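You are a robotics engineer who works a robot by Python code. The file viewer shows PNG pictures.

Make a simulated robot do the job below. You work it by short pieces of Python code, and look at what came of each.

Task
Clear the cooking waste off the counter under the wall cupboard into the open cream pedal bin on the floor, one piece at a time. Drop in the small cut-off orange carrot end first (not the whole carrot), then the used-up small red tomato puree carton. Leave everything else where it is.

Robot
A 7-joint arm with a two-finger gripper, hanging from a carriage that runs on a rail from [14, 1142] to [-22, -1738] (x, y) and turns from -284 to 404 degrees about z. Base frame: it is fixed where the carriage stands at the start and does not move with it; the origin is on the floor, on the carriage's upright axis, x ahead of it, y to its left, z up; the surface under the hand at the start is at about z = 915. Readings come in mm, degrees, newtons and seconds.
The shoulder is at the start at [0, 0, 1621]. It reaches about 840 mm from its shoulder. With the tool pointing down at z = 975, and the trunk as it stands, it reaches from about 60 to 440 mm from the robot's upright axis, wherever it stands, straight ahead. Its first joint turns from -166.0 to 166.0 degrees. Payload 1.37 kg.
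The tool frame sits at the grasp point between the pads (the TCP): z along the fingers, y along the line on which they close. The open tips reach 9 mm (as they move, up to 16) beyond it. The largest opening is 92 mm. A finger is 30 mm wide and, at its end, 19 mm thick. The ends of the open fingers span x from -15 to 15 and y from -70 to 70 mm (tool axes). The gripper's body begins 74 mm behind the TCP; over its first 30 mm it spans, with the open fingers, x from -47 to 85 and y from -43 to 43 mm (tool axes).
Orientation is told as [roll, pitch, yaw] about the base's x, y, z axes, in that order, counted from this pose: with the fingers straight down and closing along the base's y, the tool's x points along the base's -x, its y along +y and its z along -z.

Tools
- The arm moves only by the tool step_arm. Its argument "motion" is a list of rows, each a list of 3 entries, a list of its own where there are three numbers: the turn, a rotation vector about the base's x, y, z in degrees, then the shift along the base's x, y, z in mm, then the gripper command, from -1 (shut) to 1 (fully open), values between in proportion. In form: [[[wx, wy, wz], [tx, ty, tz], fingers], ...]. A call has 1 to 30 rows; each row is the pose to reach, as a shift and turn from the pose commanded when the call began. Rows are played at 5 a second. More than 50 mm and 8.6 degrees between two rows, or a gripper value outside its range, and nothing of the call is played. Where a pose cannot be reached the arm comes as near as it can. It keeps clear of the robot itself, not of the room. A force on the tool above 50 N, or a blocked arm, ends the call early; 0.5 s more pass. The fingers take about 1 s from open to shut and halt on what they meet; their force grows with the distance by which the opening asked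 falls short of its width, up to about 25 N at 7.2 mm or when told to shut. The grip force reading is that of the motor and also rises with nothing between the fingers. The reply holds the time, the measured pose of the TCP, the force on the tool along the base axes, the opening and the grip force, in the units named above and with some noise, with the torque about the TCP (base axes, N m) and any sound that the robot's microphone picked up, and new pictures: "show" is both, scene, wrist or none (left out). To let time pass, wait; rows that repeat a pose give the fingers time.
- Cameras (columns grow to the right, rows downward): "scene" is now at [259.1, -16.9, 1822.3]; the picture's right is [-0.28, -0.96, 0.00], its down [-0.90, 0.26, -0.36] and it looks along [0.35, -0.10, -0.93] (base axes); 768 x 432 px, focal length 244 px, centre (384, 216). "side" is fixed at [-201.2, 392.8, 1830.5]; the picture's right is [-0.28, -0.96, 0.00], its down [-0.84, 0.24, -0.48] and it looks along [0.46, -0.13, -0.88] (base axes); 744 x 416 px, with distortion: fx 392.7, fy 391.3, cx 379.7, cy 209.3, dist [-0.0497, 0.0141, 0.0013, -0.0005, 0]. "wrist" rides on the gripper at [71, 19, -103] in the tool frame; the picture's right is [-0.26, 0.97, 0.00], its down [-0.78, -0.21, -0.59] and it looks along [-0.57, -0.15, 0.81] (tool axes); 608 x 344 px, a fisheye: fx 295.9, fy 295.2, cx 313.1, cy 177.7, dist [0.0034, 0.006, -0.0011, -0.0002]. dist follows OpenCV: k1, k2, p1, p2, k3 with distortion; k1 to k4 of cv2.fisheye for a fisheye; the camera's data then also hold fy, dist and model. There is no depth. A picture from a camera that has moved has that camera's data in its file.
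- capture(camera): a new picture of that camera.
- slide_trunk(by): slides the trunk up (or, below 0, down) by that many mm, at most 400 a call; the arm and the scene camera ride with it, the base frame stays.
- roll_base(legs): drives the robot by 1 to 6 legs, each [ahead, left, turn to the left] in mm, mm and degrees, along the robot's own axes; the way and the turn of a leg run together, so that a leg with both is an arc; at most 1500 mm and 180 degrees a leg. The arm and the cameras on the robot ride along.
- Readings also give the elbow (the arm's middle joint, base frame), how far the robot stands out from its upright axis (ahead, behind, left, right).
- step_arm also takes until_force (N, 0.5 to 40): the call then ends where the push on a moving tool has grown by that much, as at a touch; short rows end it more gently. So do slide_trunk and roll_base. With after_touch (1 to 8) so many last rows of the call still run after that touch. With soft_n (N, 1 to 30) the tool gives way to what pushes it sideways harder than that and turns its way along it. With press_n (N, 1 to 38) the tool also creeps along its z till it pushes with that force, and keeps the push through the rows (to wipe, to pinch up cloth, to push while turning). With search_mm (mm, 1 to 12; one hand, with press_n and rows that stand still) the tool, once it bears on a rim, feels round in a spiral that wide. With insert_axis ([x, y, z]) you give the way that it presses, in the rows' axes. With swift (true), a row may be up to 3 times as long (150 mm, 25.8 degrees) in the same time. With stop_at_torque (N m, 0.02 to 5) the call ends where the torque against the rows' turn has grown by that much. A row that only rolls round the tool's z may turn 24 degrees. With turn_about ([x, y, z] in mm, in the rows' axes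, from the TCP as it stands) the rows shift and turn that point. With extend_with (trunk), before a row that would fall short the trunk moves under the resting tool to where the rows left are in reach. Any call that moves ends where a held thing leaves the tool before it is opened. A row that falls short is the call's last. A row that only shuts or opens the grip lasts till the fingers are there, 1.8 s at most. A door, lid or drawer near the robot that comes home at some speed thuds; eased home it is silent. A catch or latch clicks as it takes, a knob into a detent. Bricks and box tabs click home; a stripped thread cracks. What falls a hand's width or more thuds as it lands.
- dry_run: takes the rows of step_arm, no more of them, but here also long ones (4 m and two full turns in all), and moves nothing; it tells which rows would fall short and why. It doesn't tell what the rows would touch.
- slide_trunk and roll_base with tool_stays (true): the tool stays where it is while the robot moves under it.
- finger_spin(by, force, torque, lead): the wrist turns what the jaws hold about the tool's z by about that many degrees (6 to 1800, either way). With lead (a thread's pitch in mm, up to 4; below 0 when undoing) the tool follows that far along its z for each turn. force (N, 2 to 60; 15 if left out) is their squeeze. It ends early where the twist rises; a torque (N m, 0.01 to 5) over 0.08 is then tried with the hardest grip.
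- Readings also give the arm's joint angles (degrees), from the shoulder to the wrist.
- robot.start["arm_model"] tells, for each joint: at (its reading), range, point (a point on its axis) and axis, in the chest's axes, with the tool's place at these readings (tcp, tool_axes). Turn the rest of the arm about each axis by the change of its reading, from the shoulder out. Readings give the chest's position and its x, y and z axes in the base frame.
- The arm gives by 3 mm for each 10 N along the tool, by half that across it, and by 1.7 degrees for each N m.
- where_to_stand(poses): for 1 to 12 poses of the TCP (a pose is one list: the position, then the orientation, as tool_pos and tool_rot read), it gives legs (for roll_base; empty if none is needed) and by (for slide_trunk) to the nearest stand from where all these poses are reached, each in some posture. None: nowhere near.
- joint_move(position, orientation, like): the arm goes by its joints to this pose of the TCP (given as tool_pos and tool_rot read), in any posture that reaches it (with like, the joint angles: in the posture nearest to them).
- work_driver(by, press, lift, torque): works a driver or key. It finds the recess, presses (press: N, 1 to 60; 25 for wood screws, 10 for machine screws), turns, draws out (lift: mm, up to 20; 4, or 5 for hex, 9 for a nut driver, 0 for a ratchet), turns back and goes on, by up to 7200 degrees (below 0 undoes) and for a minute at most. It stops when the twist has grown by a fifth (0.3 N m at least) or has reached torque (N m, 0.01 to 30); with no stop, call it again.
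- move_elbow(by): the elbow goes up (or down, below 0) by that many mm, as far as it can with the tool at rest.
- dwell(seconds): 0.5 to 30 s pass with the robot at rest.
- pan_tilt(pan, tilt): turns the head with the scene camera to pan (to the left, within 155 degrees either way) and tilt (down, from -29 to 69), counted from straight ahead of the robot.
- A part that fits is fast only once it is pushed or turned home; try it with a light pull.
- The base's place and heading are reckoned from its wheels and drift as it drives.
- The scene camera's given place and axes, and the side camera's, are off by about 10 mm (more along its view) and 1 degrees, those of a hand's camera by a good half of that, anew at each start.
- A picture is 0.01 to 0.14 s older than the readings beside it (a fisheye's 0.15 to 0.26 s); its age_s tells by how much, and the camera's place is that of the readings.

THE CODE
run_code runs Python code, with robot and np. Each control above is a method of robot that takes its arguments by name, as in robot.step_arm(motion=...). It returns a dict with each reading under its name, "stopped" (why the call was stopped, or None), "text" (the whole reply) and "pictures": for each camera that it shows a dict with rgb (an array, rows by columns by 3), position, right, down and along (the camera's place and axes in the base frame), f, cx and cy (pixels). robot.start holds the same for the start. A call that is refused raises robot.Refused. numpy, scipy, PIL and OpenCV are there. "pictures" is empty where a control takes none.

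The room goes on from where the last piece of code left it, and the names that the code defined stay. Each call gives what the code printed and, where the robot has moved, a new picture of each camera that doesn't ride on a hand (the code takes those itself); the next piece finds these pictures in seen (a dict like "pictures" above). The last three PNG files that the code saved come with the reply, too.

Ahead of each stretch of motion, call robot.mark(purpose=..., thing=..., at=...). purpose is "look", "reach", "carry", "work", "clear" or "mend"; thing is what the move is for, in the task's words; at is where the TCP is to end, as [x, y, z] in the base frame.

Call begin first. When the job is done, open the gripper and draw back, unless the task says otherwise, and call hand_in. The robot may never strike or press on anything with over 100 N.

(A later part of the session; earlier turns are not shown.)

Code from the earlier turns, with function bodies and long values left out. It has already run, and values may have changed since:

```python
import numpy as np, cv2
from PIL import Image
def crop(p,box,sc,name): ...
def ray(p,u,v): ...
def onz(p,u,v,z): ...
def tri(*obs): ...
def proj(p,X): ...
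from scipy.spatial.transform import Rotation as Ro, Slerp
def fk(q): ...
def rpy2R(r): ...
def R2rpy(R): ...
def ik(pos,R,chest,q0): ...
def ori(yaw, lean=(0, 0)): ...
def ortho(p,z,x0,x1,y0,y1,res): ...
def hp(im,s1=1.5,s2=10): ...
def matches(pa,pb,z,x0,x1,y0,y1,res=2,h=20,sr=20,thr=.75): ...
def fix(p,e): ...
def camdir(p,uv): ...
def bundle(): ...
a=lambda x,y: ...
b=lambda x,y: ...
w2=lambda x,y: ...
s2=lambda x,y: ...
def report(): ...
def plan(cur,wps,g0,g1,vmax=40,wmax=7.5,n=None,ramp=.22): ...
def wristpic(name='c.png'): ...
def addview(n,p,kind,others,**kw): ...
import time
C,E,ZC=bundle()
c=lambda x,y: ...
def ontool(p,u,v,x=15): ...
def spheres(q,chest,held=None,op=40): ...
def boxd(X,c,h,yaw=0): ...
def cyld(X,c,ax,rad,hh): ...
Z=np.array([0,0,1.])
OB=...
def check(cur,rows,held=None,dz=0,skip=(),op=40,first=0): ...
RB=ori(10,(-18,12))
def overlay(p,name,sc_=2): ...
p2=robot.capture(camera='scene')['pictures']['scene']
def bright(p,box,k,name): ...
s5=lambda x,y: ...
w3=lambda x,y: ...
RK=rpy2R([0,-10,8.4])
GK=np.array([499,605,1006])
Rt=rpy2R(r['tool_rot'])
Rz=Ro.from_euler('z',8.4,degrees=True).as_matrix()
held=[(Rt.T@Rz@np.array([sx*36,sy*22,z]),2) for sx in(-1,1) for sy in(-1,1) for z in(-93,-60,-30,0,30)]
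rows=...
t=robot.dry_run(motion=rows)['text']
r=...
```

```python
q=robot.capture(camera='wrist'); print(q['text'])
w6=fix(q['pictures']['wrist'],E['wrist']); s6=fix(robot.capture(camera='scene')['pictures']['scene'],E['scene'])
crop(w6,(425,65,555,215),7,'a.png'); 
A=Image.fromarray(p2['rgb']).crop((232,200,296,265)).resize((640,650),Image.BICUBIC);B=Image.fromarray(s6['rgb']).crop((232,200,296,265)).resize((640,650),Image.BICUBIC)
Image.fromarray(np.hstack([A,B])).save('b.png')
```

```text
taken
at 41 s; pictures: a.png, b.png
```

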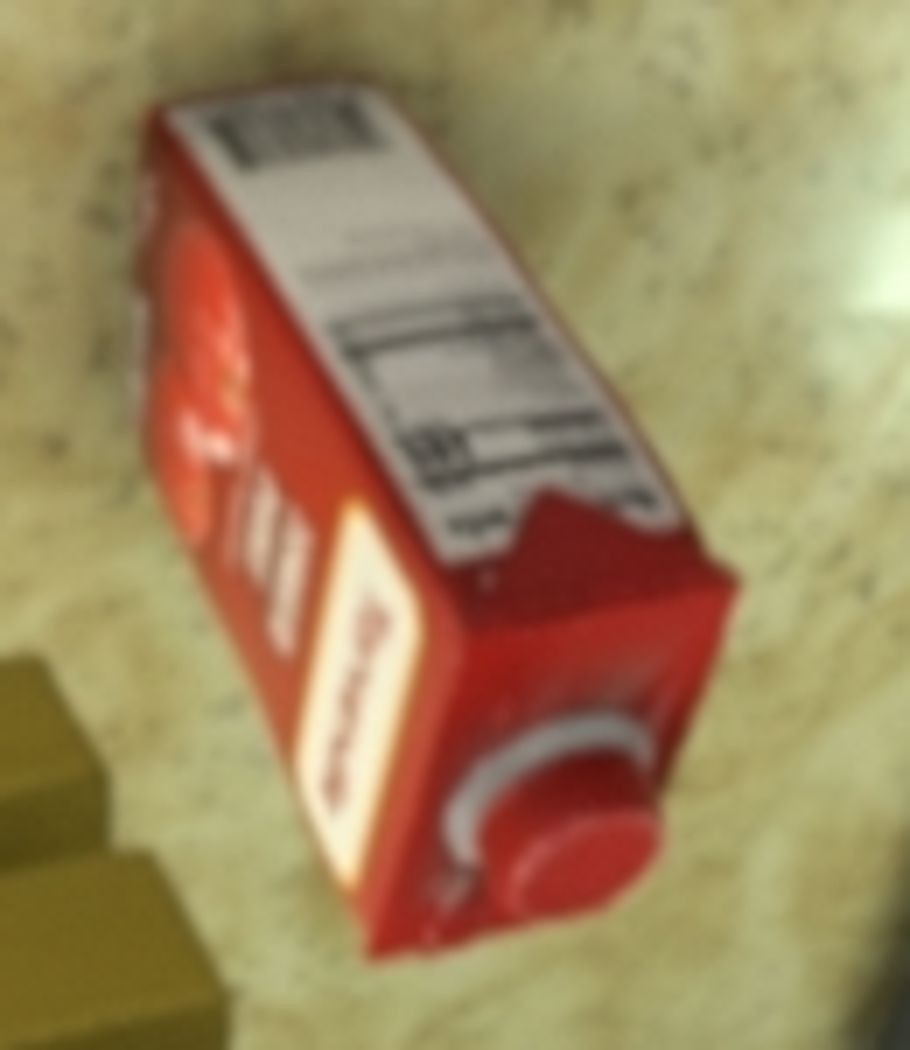

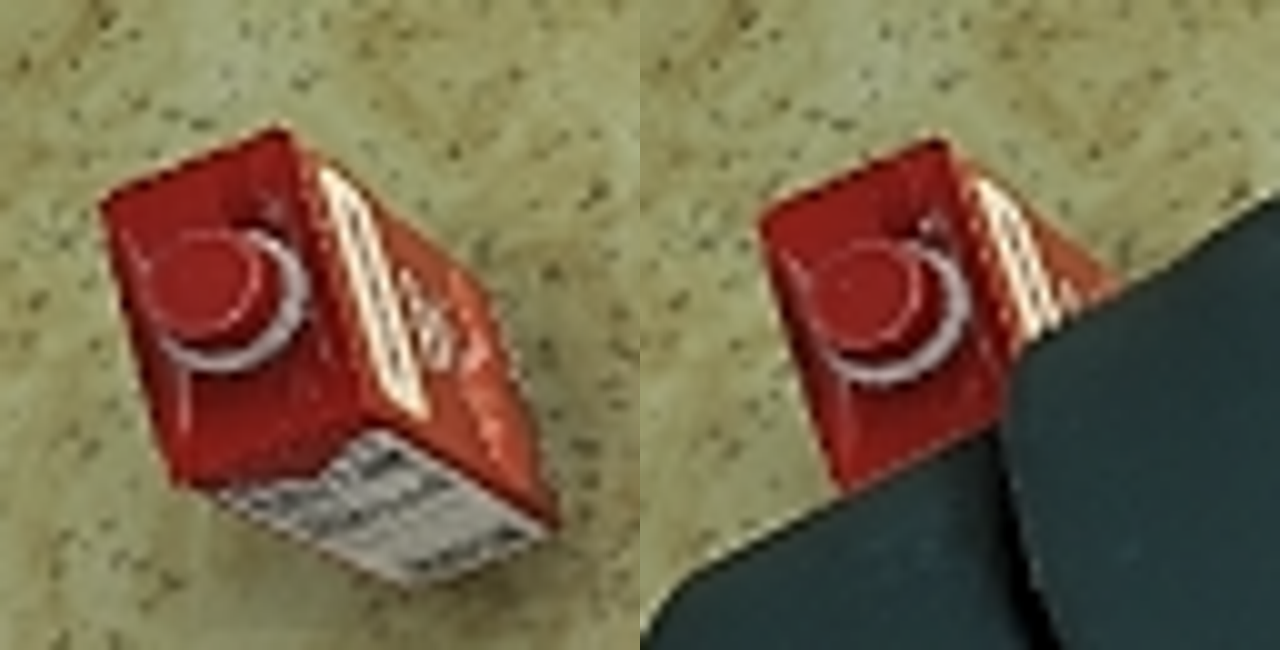

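```python
p2f=fix(p2,E['scene'])
f0=lambda x,y,z:onz(p2f,232+x/10-.5,200+y/10-.5,z); f1=lambda x,y,z:onz(s6,232+(x-640)/10-.5,200+y/10-.5,z)
sh=f1(865,295,1051)-f0(203,283,1051)
ang=lambda d:np.degrees(np.arctan2(d[1],d[0]))
print(sh,ang(f0(100,203,1038)-f0(175,485,1038)),ang(f1(755,220,1038)-f1(840,495,1038)))
GK=np.array([499,605,992])+sh; RK=rpy2R([0,-10,10]); PK=GK-RK[:,2]*100
rows=plan(r,[([455,565,1112],RK),(GK-RK[:,2]*72,RK),(GK-RK[:,2]*35,RK),(GK,RK)],-.45,.9,vmax=28,ramp=.25)
print(np.array([x[1] for x in rows])+r['tool_pos'])
OB['carton']=lambda X:min(boxd(X,[GK[0],GK[1],978],np.array([36,21,61]),10),cyld(X,[GK[0],GK[1],1045],Z,14,7))
for k in (7,9,11,13): check(r,rows[:k],op=86,first=4)
```

```text
[-4.  -3.9  0. ] 7.649793815344399 9.483902818445236
[[ 384.   425.  1110.6]
 [ 388.6  435.3 1113.4]
 [ 396.2  452.4 1117.8]
 [ 407.   476.  1123. ]
 [ 418.7  500.5 1126.3]
 [ 430.7  524.  1126.1]
 [ 443.1  546.  1121.4]
 [ 455.9  566.3 1111.1]
 [ 468.7  583.9 1094.6]
 [ 479.4  596.1 1073. ]
 [ 485.8  600.3 1047.9]
 [ 489.5  600.  1023.3]
 [ 492.4  600.4 1005.8]
 [ 494.3  600.9  995.5]
 [ 495.   601.1  992. ]]
7 rows, max step 27.0 ik err 0.0 q [ -27.4   -2.2   81.3   42.4   -3.5 -111.7   15.9]
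{'carton': (66, 'finger', 'trunk'), 'bowl': (180, 'finger', 4), 'pot': (398, 'finger', 4), 'counter': (187, 'finger', 6), 'stove': (574, 'upper', 6), 'lid': (654, 'upper', 6), 'rim': (866, 'upper', 5)}
9 rows, max step 27.0 ik err 0.0 q [ -30.     7.5   72.4   35.    -3.5 -105.6   18.8]
{'carton': (38, 'finger', 'trunk'), 'bowl': (180, 'finger', 4), 'pot': (398, 'finger', 4), 'counter': (161, 'finger', 'trunk'), 'stove': (574, 'upper', 6), 'lid': (654, 'upper', 6), 'rim': (866, 'upper', 5)}
11 rows, max step 27.0 ik err 0.0 q [-30.7  11.9  64.5  30.8  -3.6 -97.8  19.9]
{'carton': (14, 'finger', 10), 'bowl': (180, 'finger', 4), 'pot': (398, 'finger', 4), 'counter': (114, 'finger', 'trunk'), 'stove': (574, 'upper', 6), 'lid': (654, 'upper', 6), 'rim': (866, 'upper', 5)}
13 rows, max step 27.0 ik err 0.0 q [-30.3  12.8  59.4  28.8  -3.5 -91.6  19.9]
{'carton': (8, 'hand', 'trunk'), 'bowl': (180, 'finger', 4), 'pot': (398, 'finger', 4), 'counter': (72, 'finger', 'trunk'), 'stove': (574, 'upper', 6), 'lid': (654, 'upper', 6), 'rim': (866, 'upper', 5)}
at 41 s; pictures: none, as the robot has not moved
```

```python
GK[2]=993
rows=plan(r,[([420,500,1111],rpy2R([-1,-11.5,10])),([458,572,1103],RK),(GK-RK[:,2]*72,RK),(GK-RK[:,2]*35,RK),(GK,RK)],-.45,.9,vmax=28,ramp=.25)
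rows+=[[rows[-1][0],rows[-1][1],-1]]*2
robot.mark(purpose="mend",thing="used-up small red tomato puree carton",at=GK.round().tolist())
r=robot.step_arm(motion=rows); print(r['text'])
time.sleep(.3)
w=wristpic()
```

```text
time: 46.4
tool_pos: [494.2, 600.3, 994.4]
tool_rot: [-0.2, -9.9, 9.8]
force: [-1.5, -0.5, 1.3]
mean force: [-0.51, -0.32, 2.59]
wrist_torque: [-0.07, -0.02, -0.05]
opening: 41.9
grip_force: 26.0
joint angles: [-30.1, 14.2, 53.4, 33.7, -3.6, -92.0, 20.0]
elbow: [173.4, 500.4, 1186.8]
joints allow a turn about the tool's z of: [150.0, -190.0]
trunk travel left (down, up): [-405.0, 255.0]
robot x, y, heading: [3.8, 401.7, 0.3]
stands out: [524.0, 94.0, 289.0, 125.0]
chest position: [4.6, 400.5, 1366.7]
chest axes: [[1.0, 0.0032, 0.0], [-0.0032, 1.0, 0.0], [0.0, 0.0, 1.0]]
head pan, tilt: [-16.0, 68.8]
at 46 s; pictures: scene, side, c.png
```

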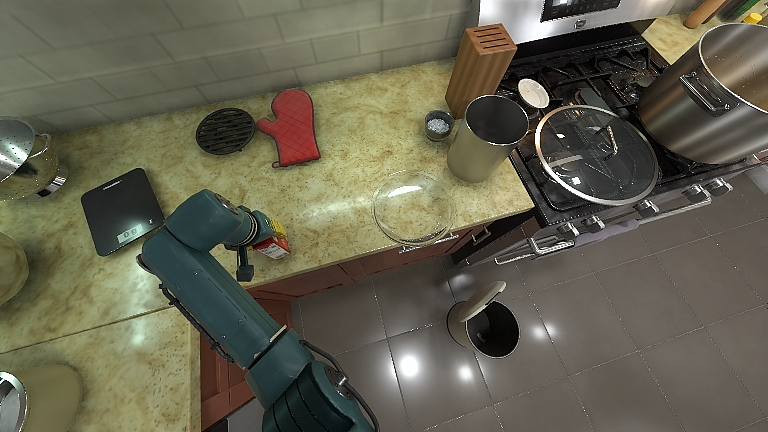

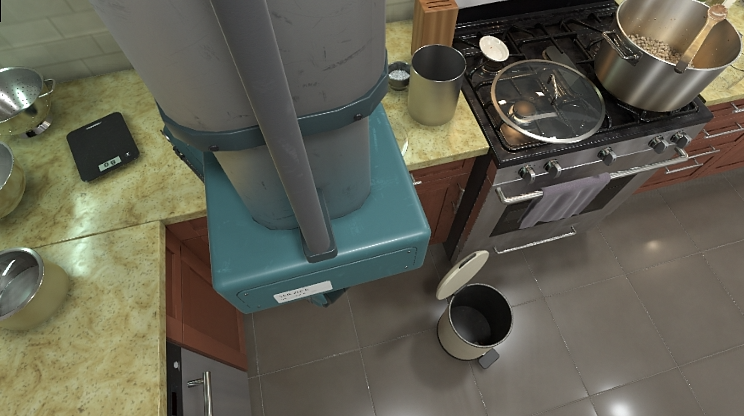

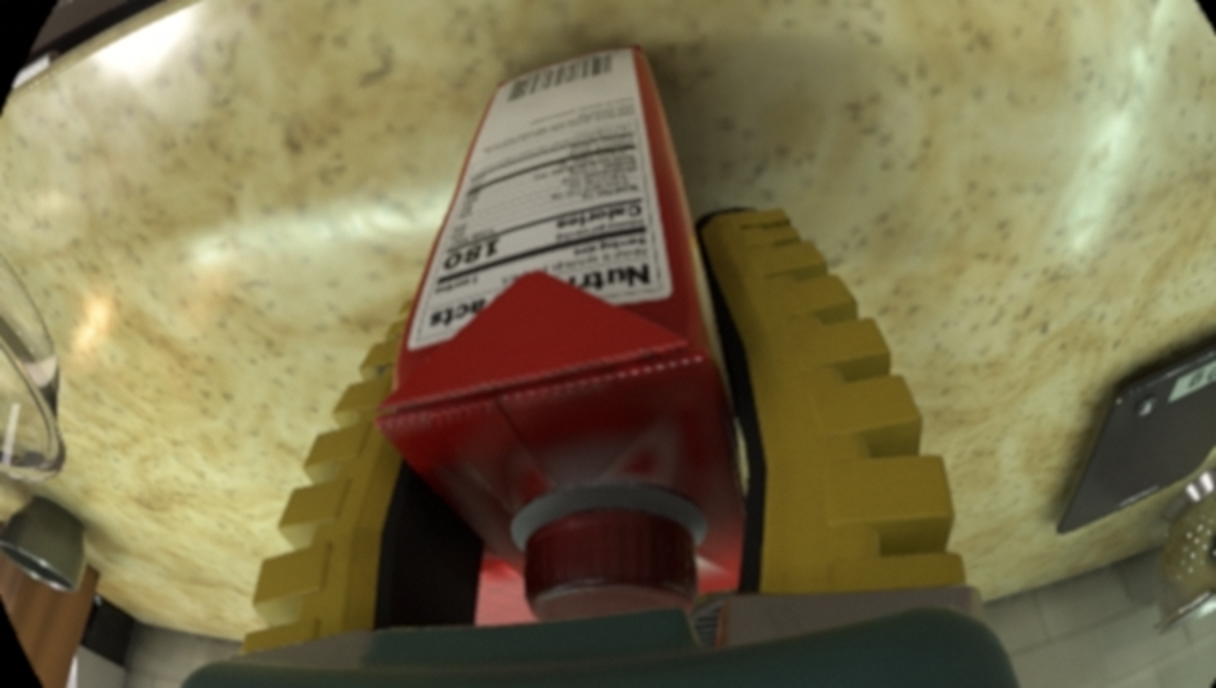

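```python
wA=wristpic('a.png')
robot.mark(purpose="carry",thing="used-up small red tomato puree carton",at=[33,-73,360])
r=robot.step_arm(motion=[[[0,0,0],[0,0,z],-1] for z in (2,7,14,22,29,34,35)]); print(r['text'])
time.sleep(.3)
wB=wristpic()
```

```text
time: 48.1
tool_pos: [494.0, 601.1, 1028.0]
tool_rot: [-0.1, -9.9, 9.9]
force: [-0.6, -0.5, -0.1]
wrist_torque: [0.0, 0.03, 0.04]
opening: 41.9
grip_force: 26.0
joint angles: [-30.1, 15.0, 56.2, 34.6, -3.5, -96.6, 19.7]
elbow: [175.1, 502.2, 1195.6]
joints allow a turn about the tool's z of: [150.0, -190.0]
trunk travel left (down, up): [-405.0, 255.0]
robot x, y, heading: [3.8, 401.7, 0.3]
stands out: [524.0, 94.0, 290.0, 125.0]
chest position: [4.6, 400.5, 1366.7]
chest axes: [[1.0, 0.0032, 0.0], [-0.0032, 1.0, 0.0], [0.0, 0.0, 1.0]]
head pan, tilt: [-16.0, 68.8]
at 48 s; pictures: scene, side, a.png, c.png
```

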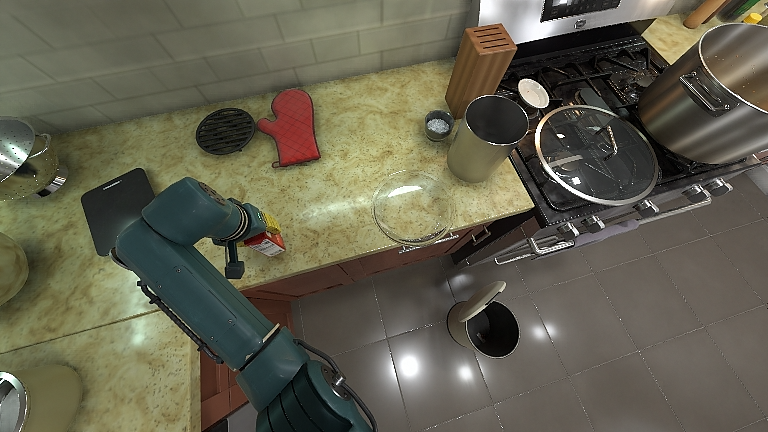

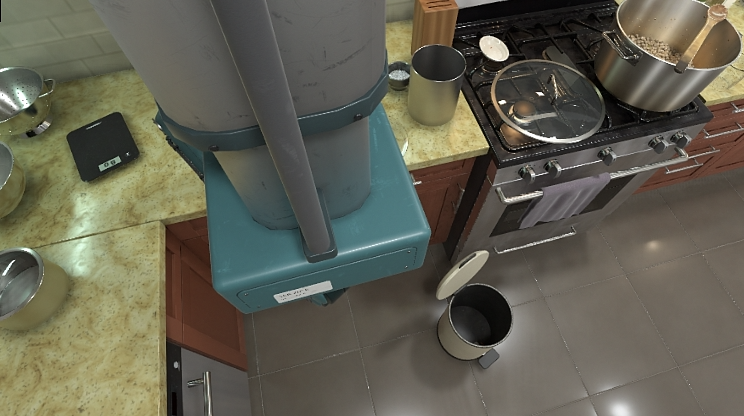

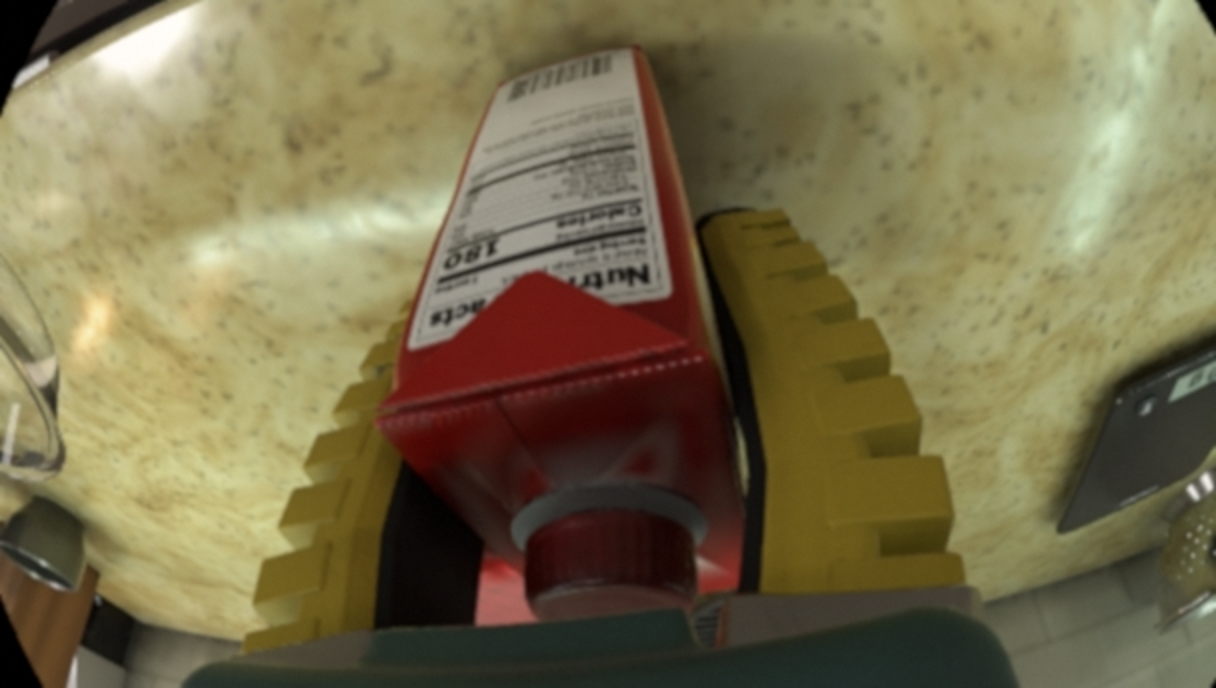

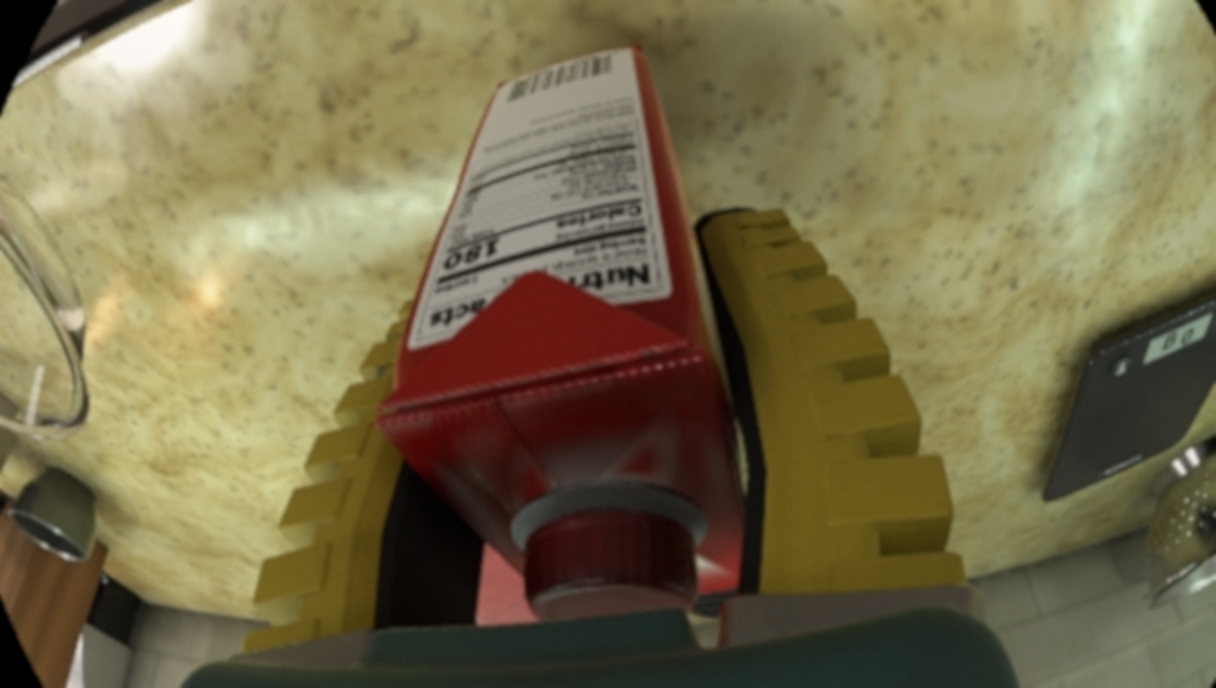

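```python
Rt=rpy2R(r['tool_rot']);Rz=Ro.from_euler('z',10,degrees=True).as_matrix()
held=[(Rt.T@Rz@np.array([sx*36,sy*22,z]),2) for sx in(-1,1) for sy in(-1,1) for z in(-79,-50,-25,0,45)]
rows=plan(r,[([478,578,1060],RK),([418,480,1090],ori(10,(-13,0))),([320,303,1090],ori(10,(-16,3))),([222,138,1022],ori(10,(-16,6))),([112,6,893],ori(10,(-17,10))),([33,-73,757],RB)],-1,-1,vmax=44,ramp=.2,n=29)
check(r,rows,held=held,dz=-400,skip=('carton',),op=78,first=3)
t=robot.dry_run(motion=rows)['text'];print(t)
if t.startswith('every row is in reach'):
    robot.mark(purpose="carry",thing="used-up small red tomato puree carton",at=[33,-73,360])
    r=robot.step_arm(motion=rows); print(r['text'])
    time.sleep(.2); w=wristpic(); overlay(w,'c.png')
```

```text
29 rows, max step 44.0 ik err 0.0 q [  87.8   17.8   21.4   30.1   20.6  -58.  -107.1]
{'bowl': (49, 'held', 12), 'pot': (268, 'held', 14), 'counter': (71, 'held', 3), 'stove': (140, 'held', 21), 'lid': (53, 'wristcap', 'trunk'), 'rim': (36, 'finger', 'trunk')}
every row is in reach
time: 54.4
tool_pos: [32.3, -74.1, 757.2]
tool_rot: [-15.2, -15.4, 12.2]
force: [-0.1, -0.5, -0.6]
wrist_torque: [0.01, -0.02, 0.01]
opening: 41.9
grip_force: 25.8
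joint angles: [88.0, 17.3, 25.7, 25.0, 20.7, -56.9, -107.7]
elbow: [13.7, 221.0, 1126.3]
joints allow a turn about the tool's z of: [280.0, -60.0]
trunk travel left (down, up): [-405.0, 255.0]
robot x, y, heading: [3.8, 401.7, 0.3]
stands out: [298.0, 106.0, 106.0, 518.0]
chest position: [4.3, 400.5, 1365.7]
chest axes: [[1.0, 0.0032, 0.0], [-0.0032, 1.0, 0.0], [0.0, 0.0, 1.0]]
head pan, tilt: [-16.0, 68.8]
at 54 s; pictures: scene, side, c.png
```

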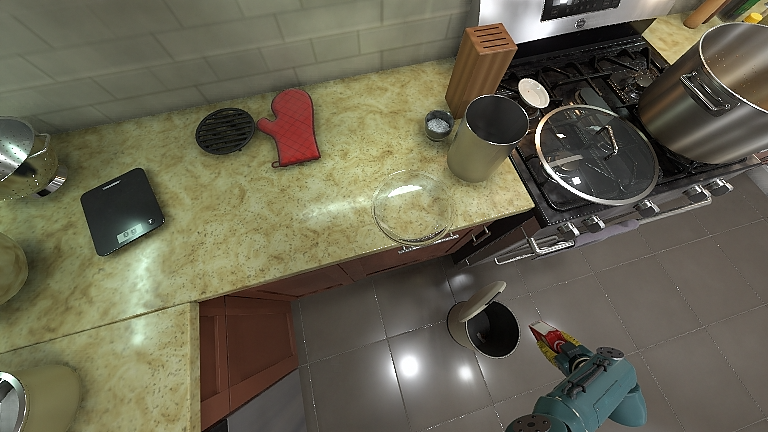

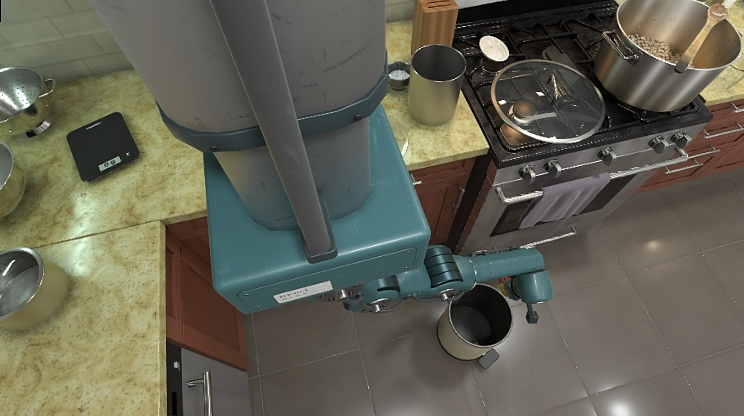

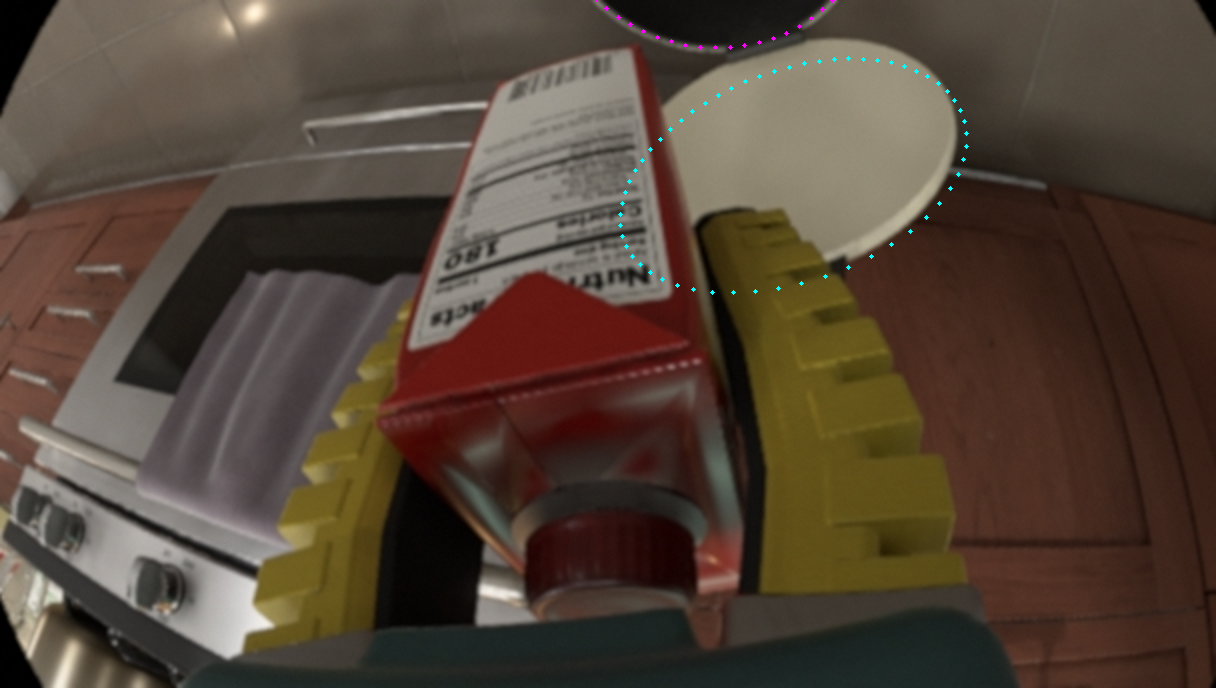

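```python
robot.mark(purpose="carry",thing="used-up small red tomato puree carton",at=[33,-73,360])
r=robot.slide_trunk(by=-398); print(r['text'])
time.sleep(.2); w=wristpic(); overlay(w,'c.png')
```

```text
time: 59.5
tool_pos: [32.8, -75.1, 359.3]
tool_rot: [-15.2, -15.4, 12.2]
force: [0.4, 0.0, -1.2]
wrist_torque: [0.01, 0.04, -0.03]
opening: 41.9
grip_force: 26.2
joint angles: [88.0, 18.3, 23.2, 26.7, 20.7, -57.0, -107.7]
elbow: [13.7, 220.4, 726.8]
trunk travel left (down, up): [-7.0, 653.0]
robot x, y, heading: [3.8, 401.6, 0.3]
stands out: [298.0, 107.0, 106.0, 519.0]
chest position: [4.4, 400.2, 969.5]
chest axes: [[1.0, 0.0032, 0.0], [-0.0032, 1.0, 0.0], [0.0, 0.0, 1.0]]
head pan, tilt: [-16.0, 68.8]
at 60 s; pictures: scene, side, c.png
```

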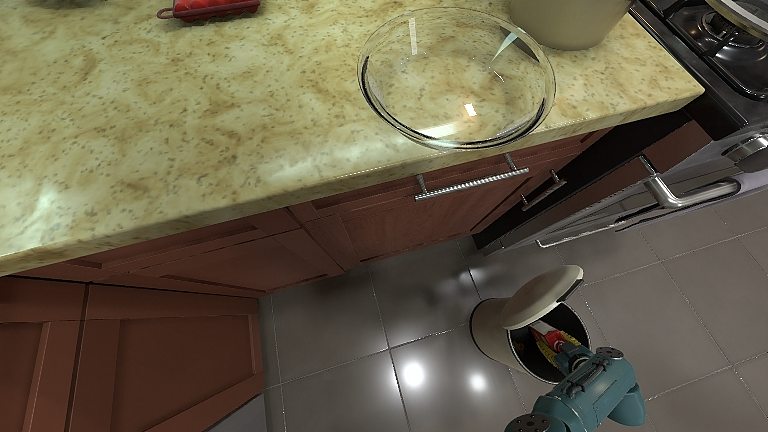

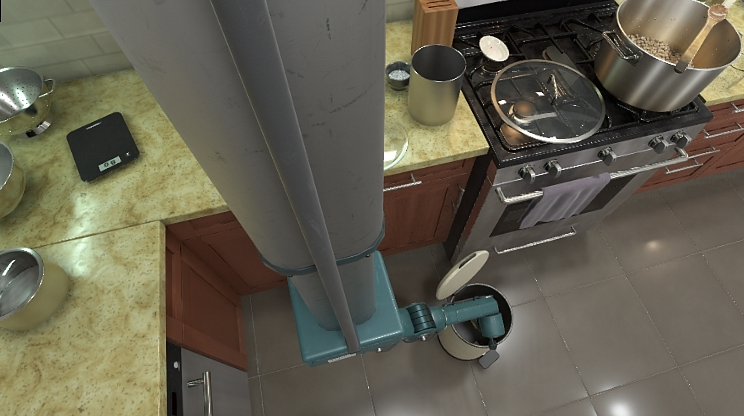

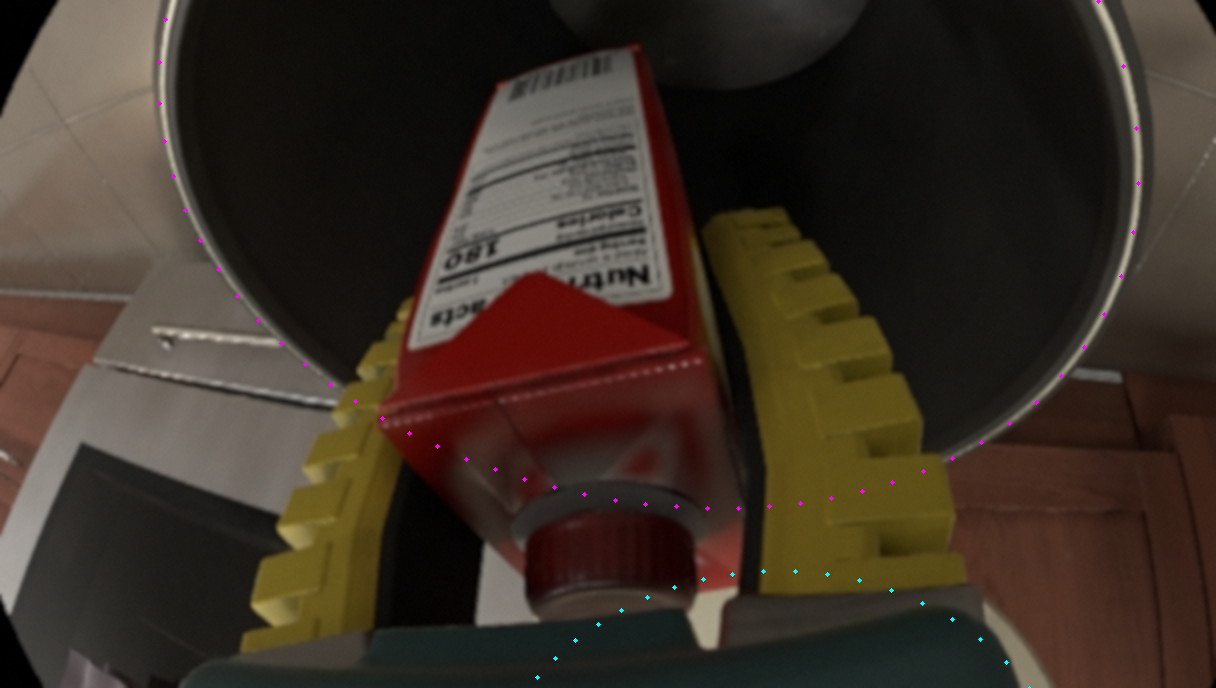

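```python
robot.mark(purpose="clear",thing="used-up small red tomato puree carton",at=[33,-75,757])
r=robot.step_arm(motion=[[[0,0,0],[0,0,0],1]]); print(r['text'])
time.sleep(.3); w=wristpic()
```

```text
time: 60.2
tool_pos: [32.8, -75.7, 360.2]
tool_rot: [-15.2, -15.4, 12.2]
force: [-0.9, 0.4, 0.3]
mean force: [-0.17, -0.02, -0.11]
wrist_torque: [-0.03, -0.01, -0.03]
opening: 91.8
grip_force: 0.0
joint angles: [88.0, 18.6, 22.9, 26.5, 20.8, -56.8, -107.7]
elbow: [12.0, 219.8, 729.2]
joints allow a turn about the tool's z of: [280.0, -60.0]
trunk travel left (down, up): [-7.0, 653.0]
robot x, y, heading: [3.8, 401.7, 0.3]
stands out: [298.0, 107.0, 106.0, 546.0]
chest position: [4.4, 400.2, 969.8]
chest axes: [[1.0, 0.0032, 0.0], [-0.0032, 1.0, 0.0], [0.0, 0.0, 1.0]]
head pan, tilt: [-16.0, 68.8]
heard: thud
at 60 s; pictures: scene, side, c.png
```

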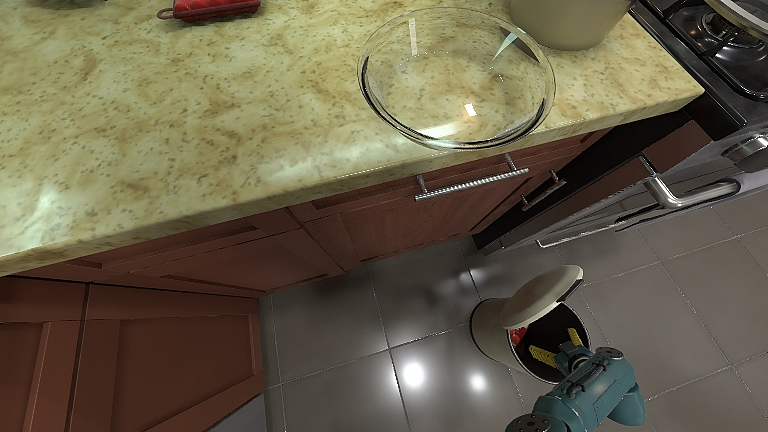

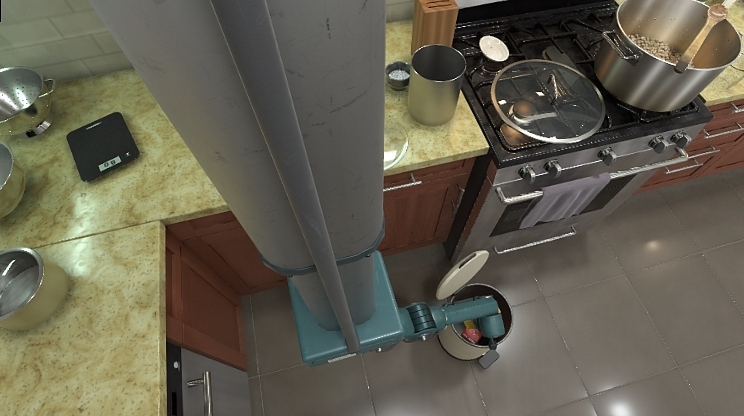

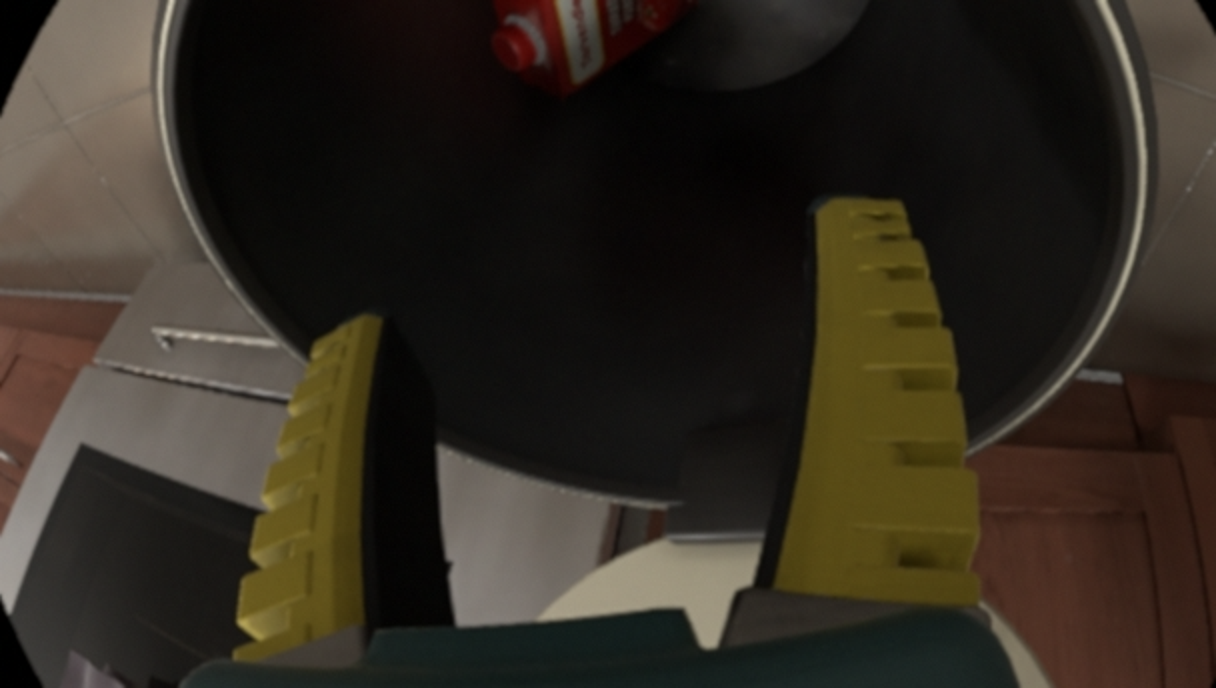

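```python
robot.mark(purpose="clear",thing="used-up small red tomato puree carton",at=[33,-75,757])
r=robot.slide_trunk(by=397); print(r['text'])
pe=robot.capture(camera='side')['pictures']['side'];pe2=robot.capture(camera='scene')['pictures']['scene']
bright(pe,(425,250,535,375),7,'a.png');bright(pe2,(435,270,535,370),8,'b.png')
Image.fromarray(np.vstack([p2['rgb'],pe2['rgb']])).resize((1152,1296),Image.BICUBIC).save('c.png')
```

```text
time: 65.5
tool_pos: [33.4, -73.6, 755.1]
tool_rot: [-15.2, -15.4, 12.2]
force: [0.9, -0.1, -0.5]
wrist_torque: [-0.01, 0.01, 0.0]
opening: 91.8
grip_force: 0.1
joint angles: [88.0, 17.5, 26.5, 23.4, 20.9, -56.3, -108.0]
elbow: [14.5, 222.6, 1128.8]
trunk travel left (down, up): [-404.0, 256.0]
robot x, y, heading: [3.8, 401.7, 0.3]
stands out: [298.0, 107.0, 106.0, 545.0]
chest position: [6.0, 400.4, 1364.0]
chest axes: [[1.0, 0.0032, 0.0], [-0.0032, 1.0, 0.0], [0.0, 0.0, 1.0]]
head pan, tilt: [-16.0, 68.8]
at 65 s; pictures: scene, side, a.png, b.png, c.png
```

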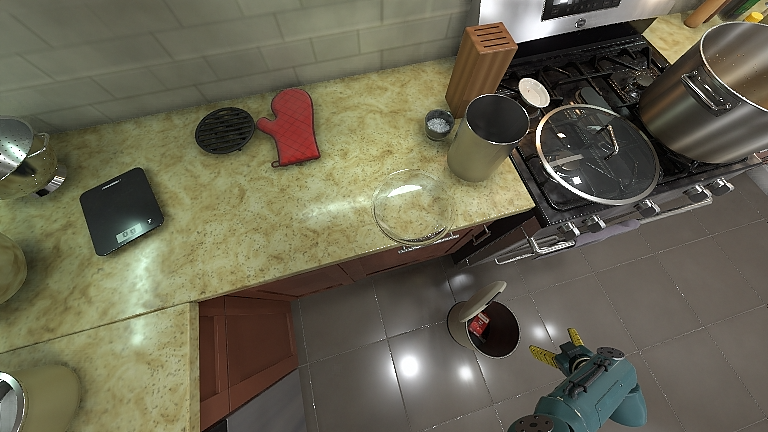

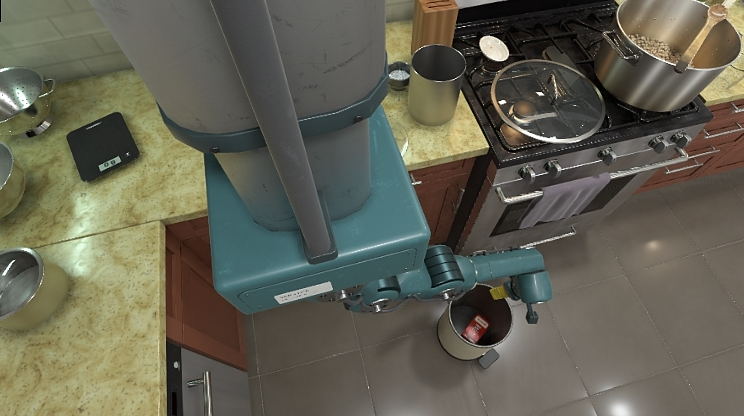

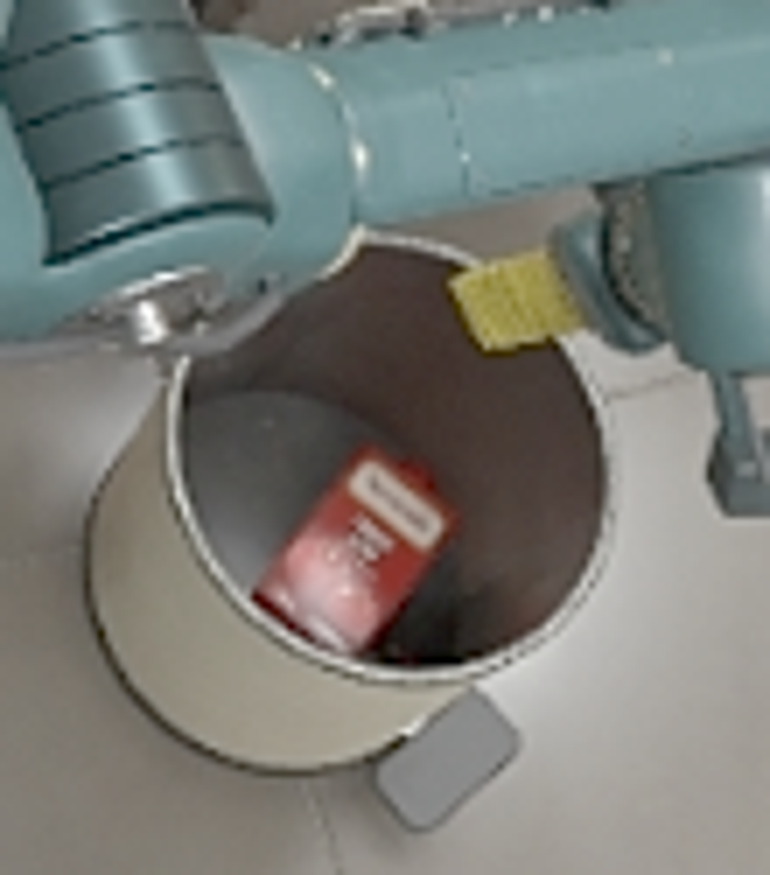

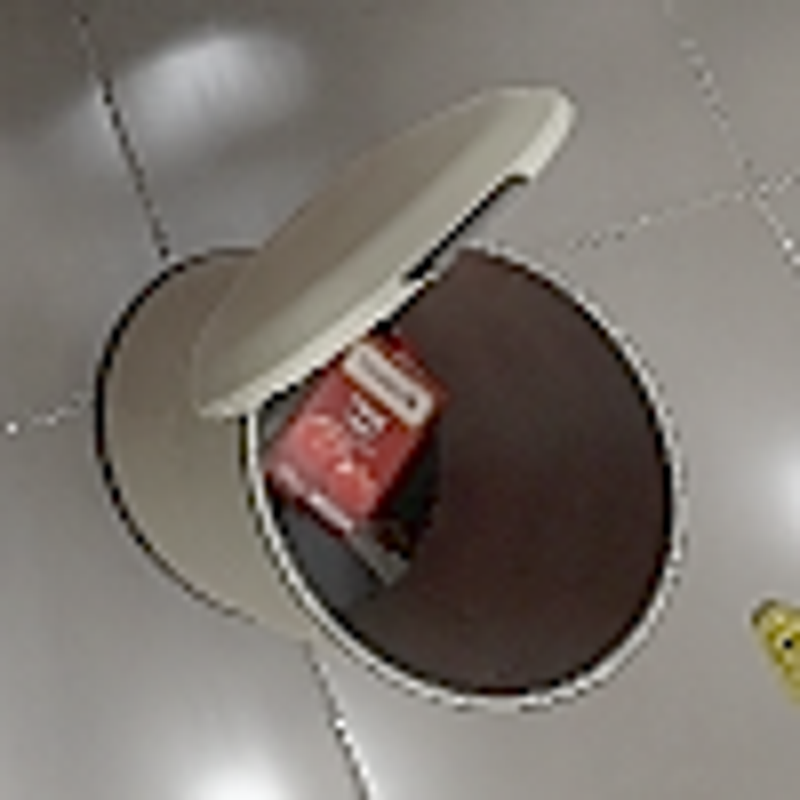

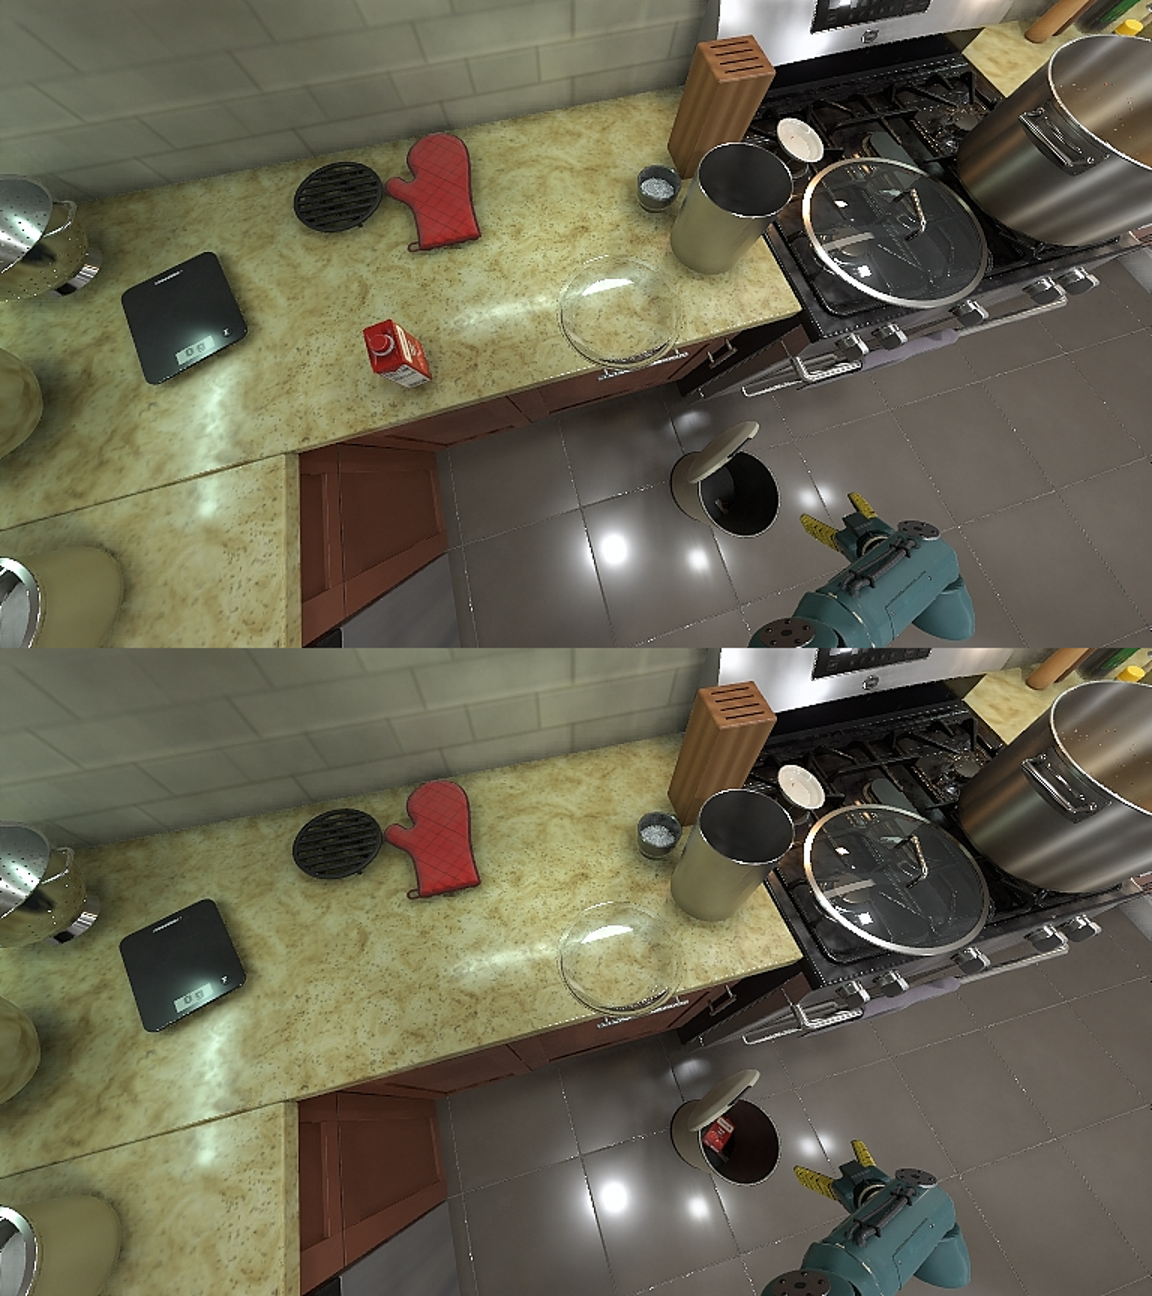

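Request:
hand_in()

```text
Handed in.
```

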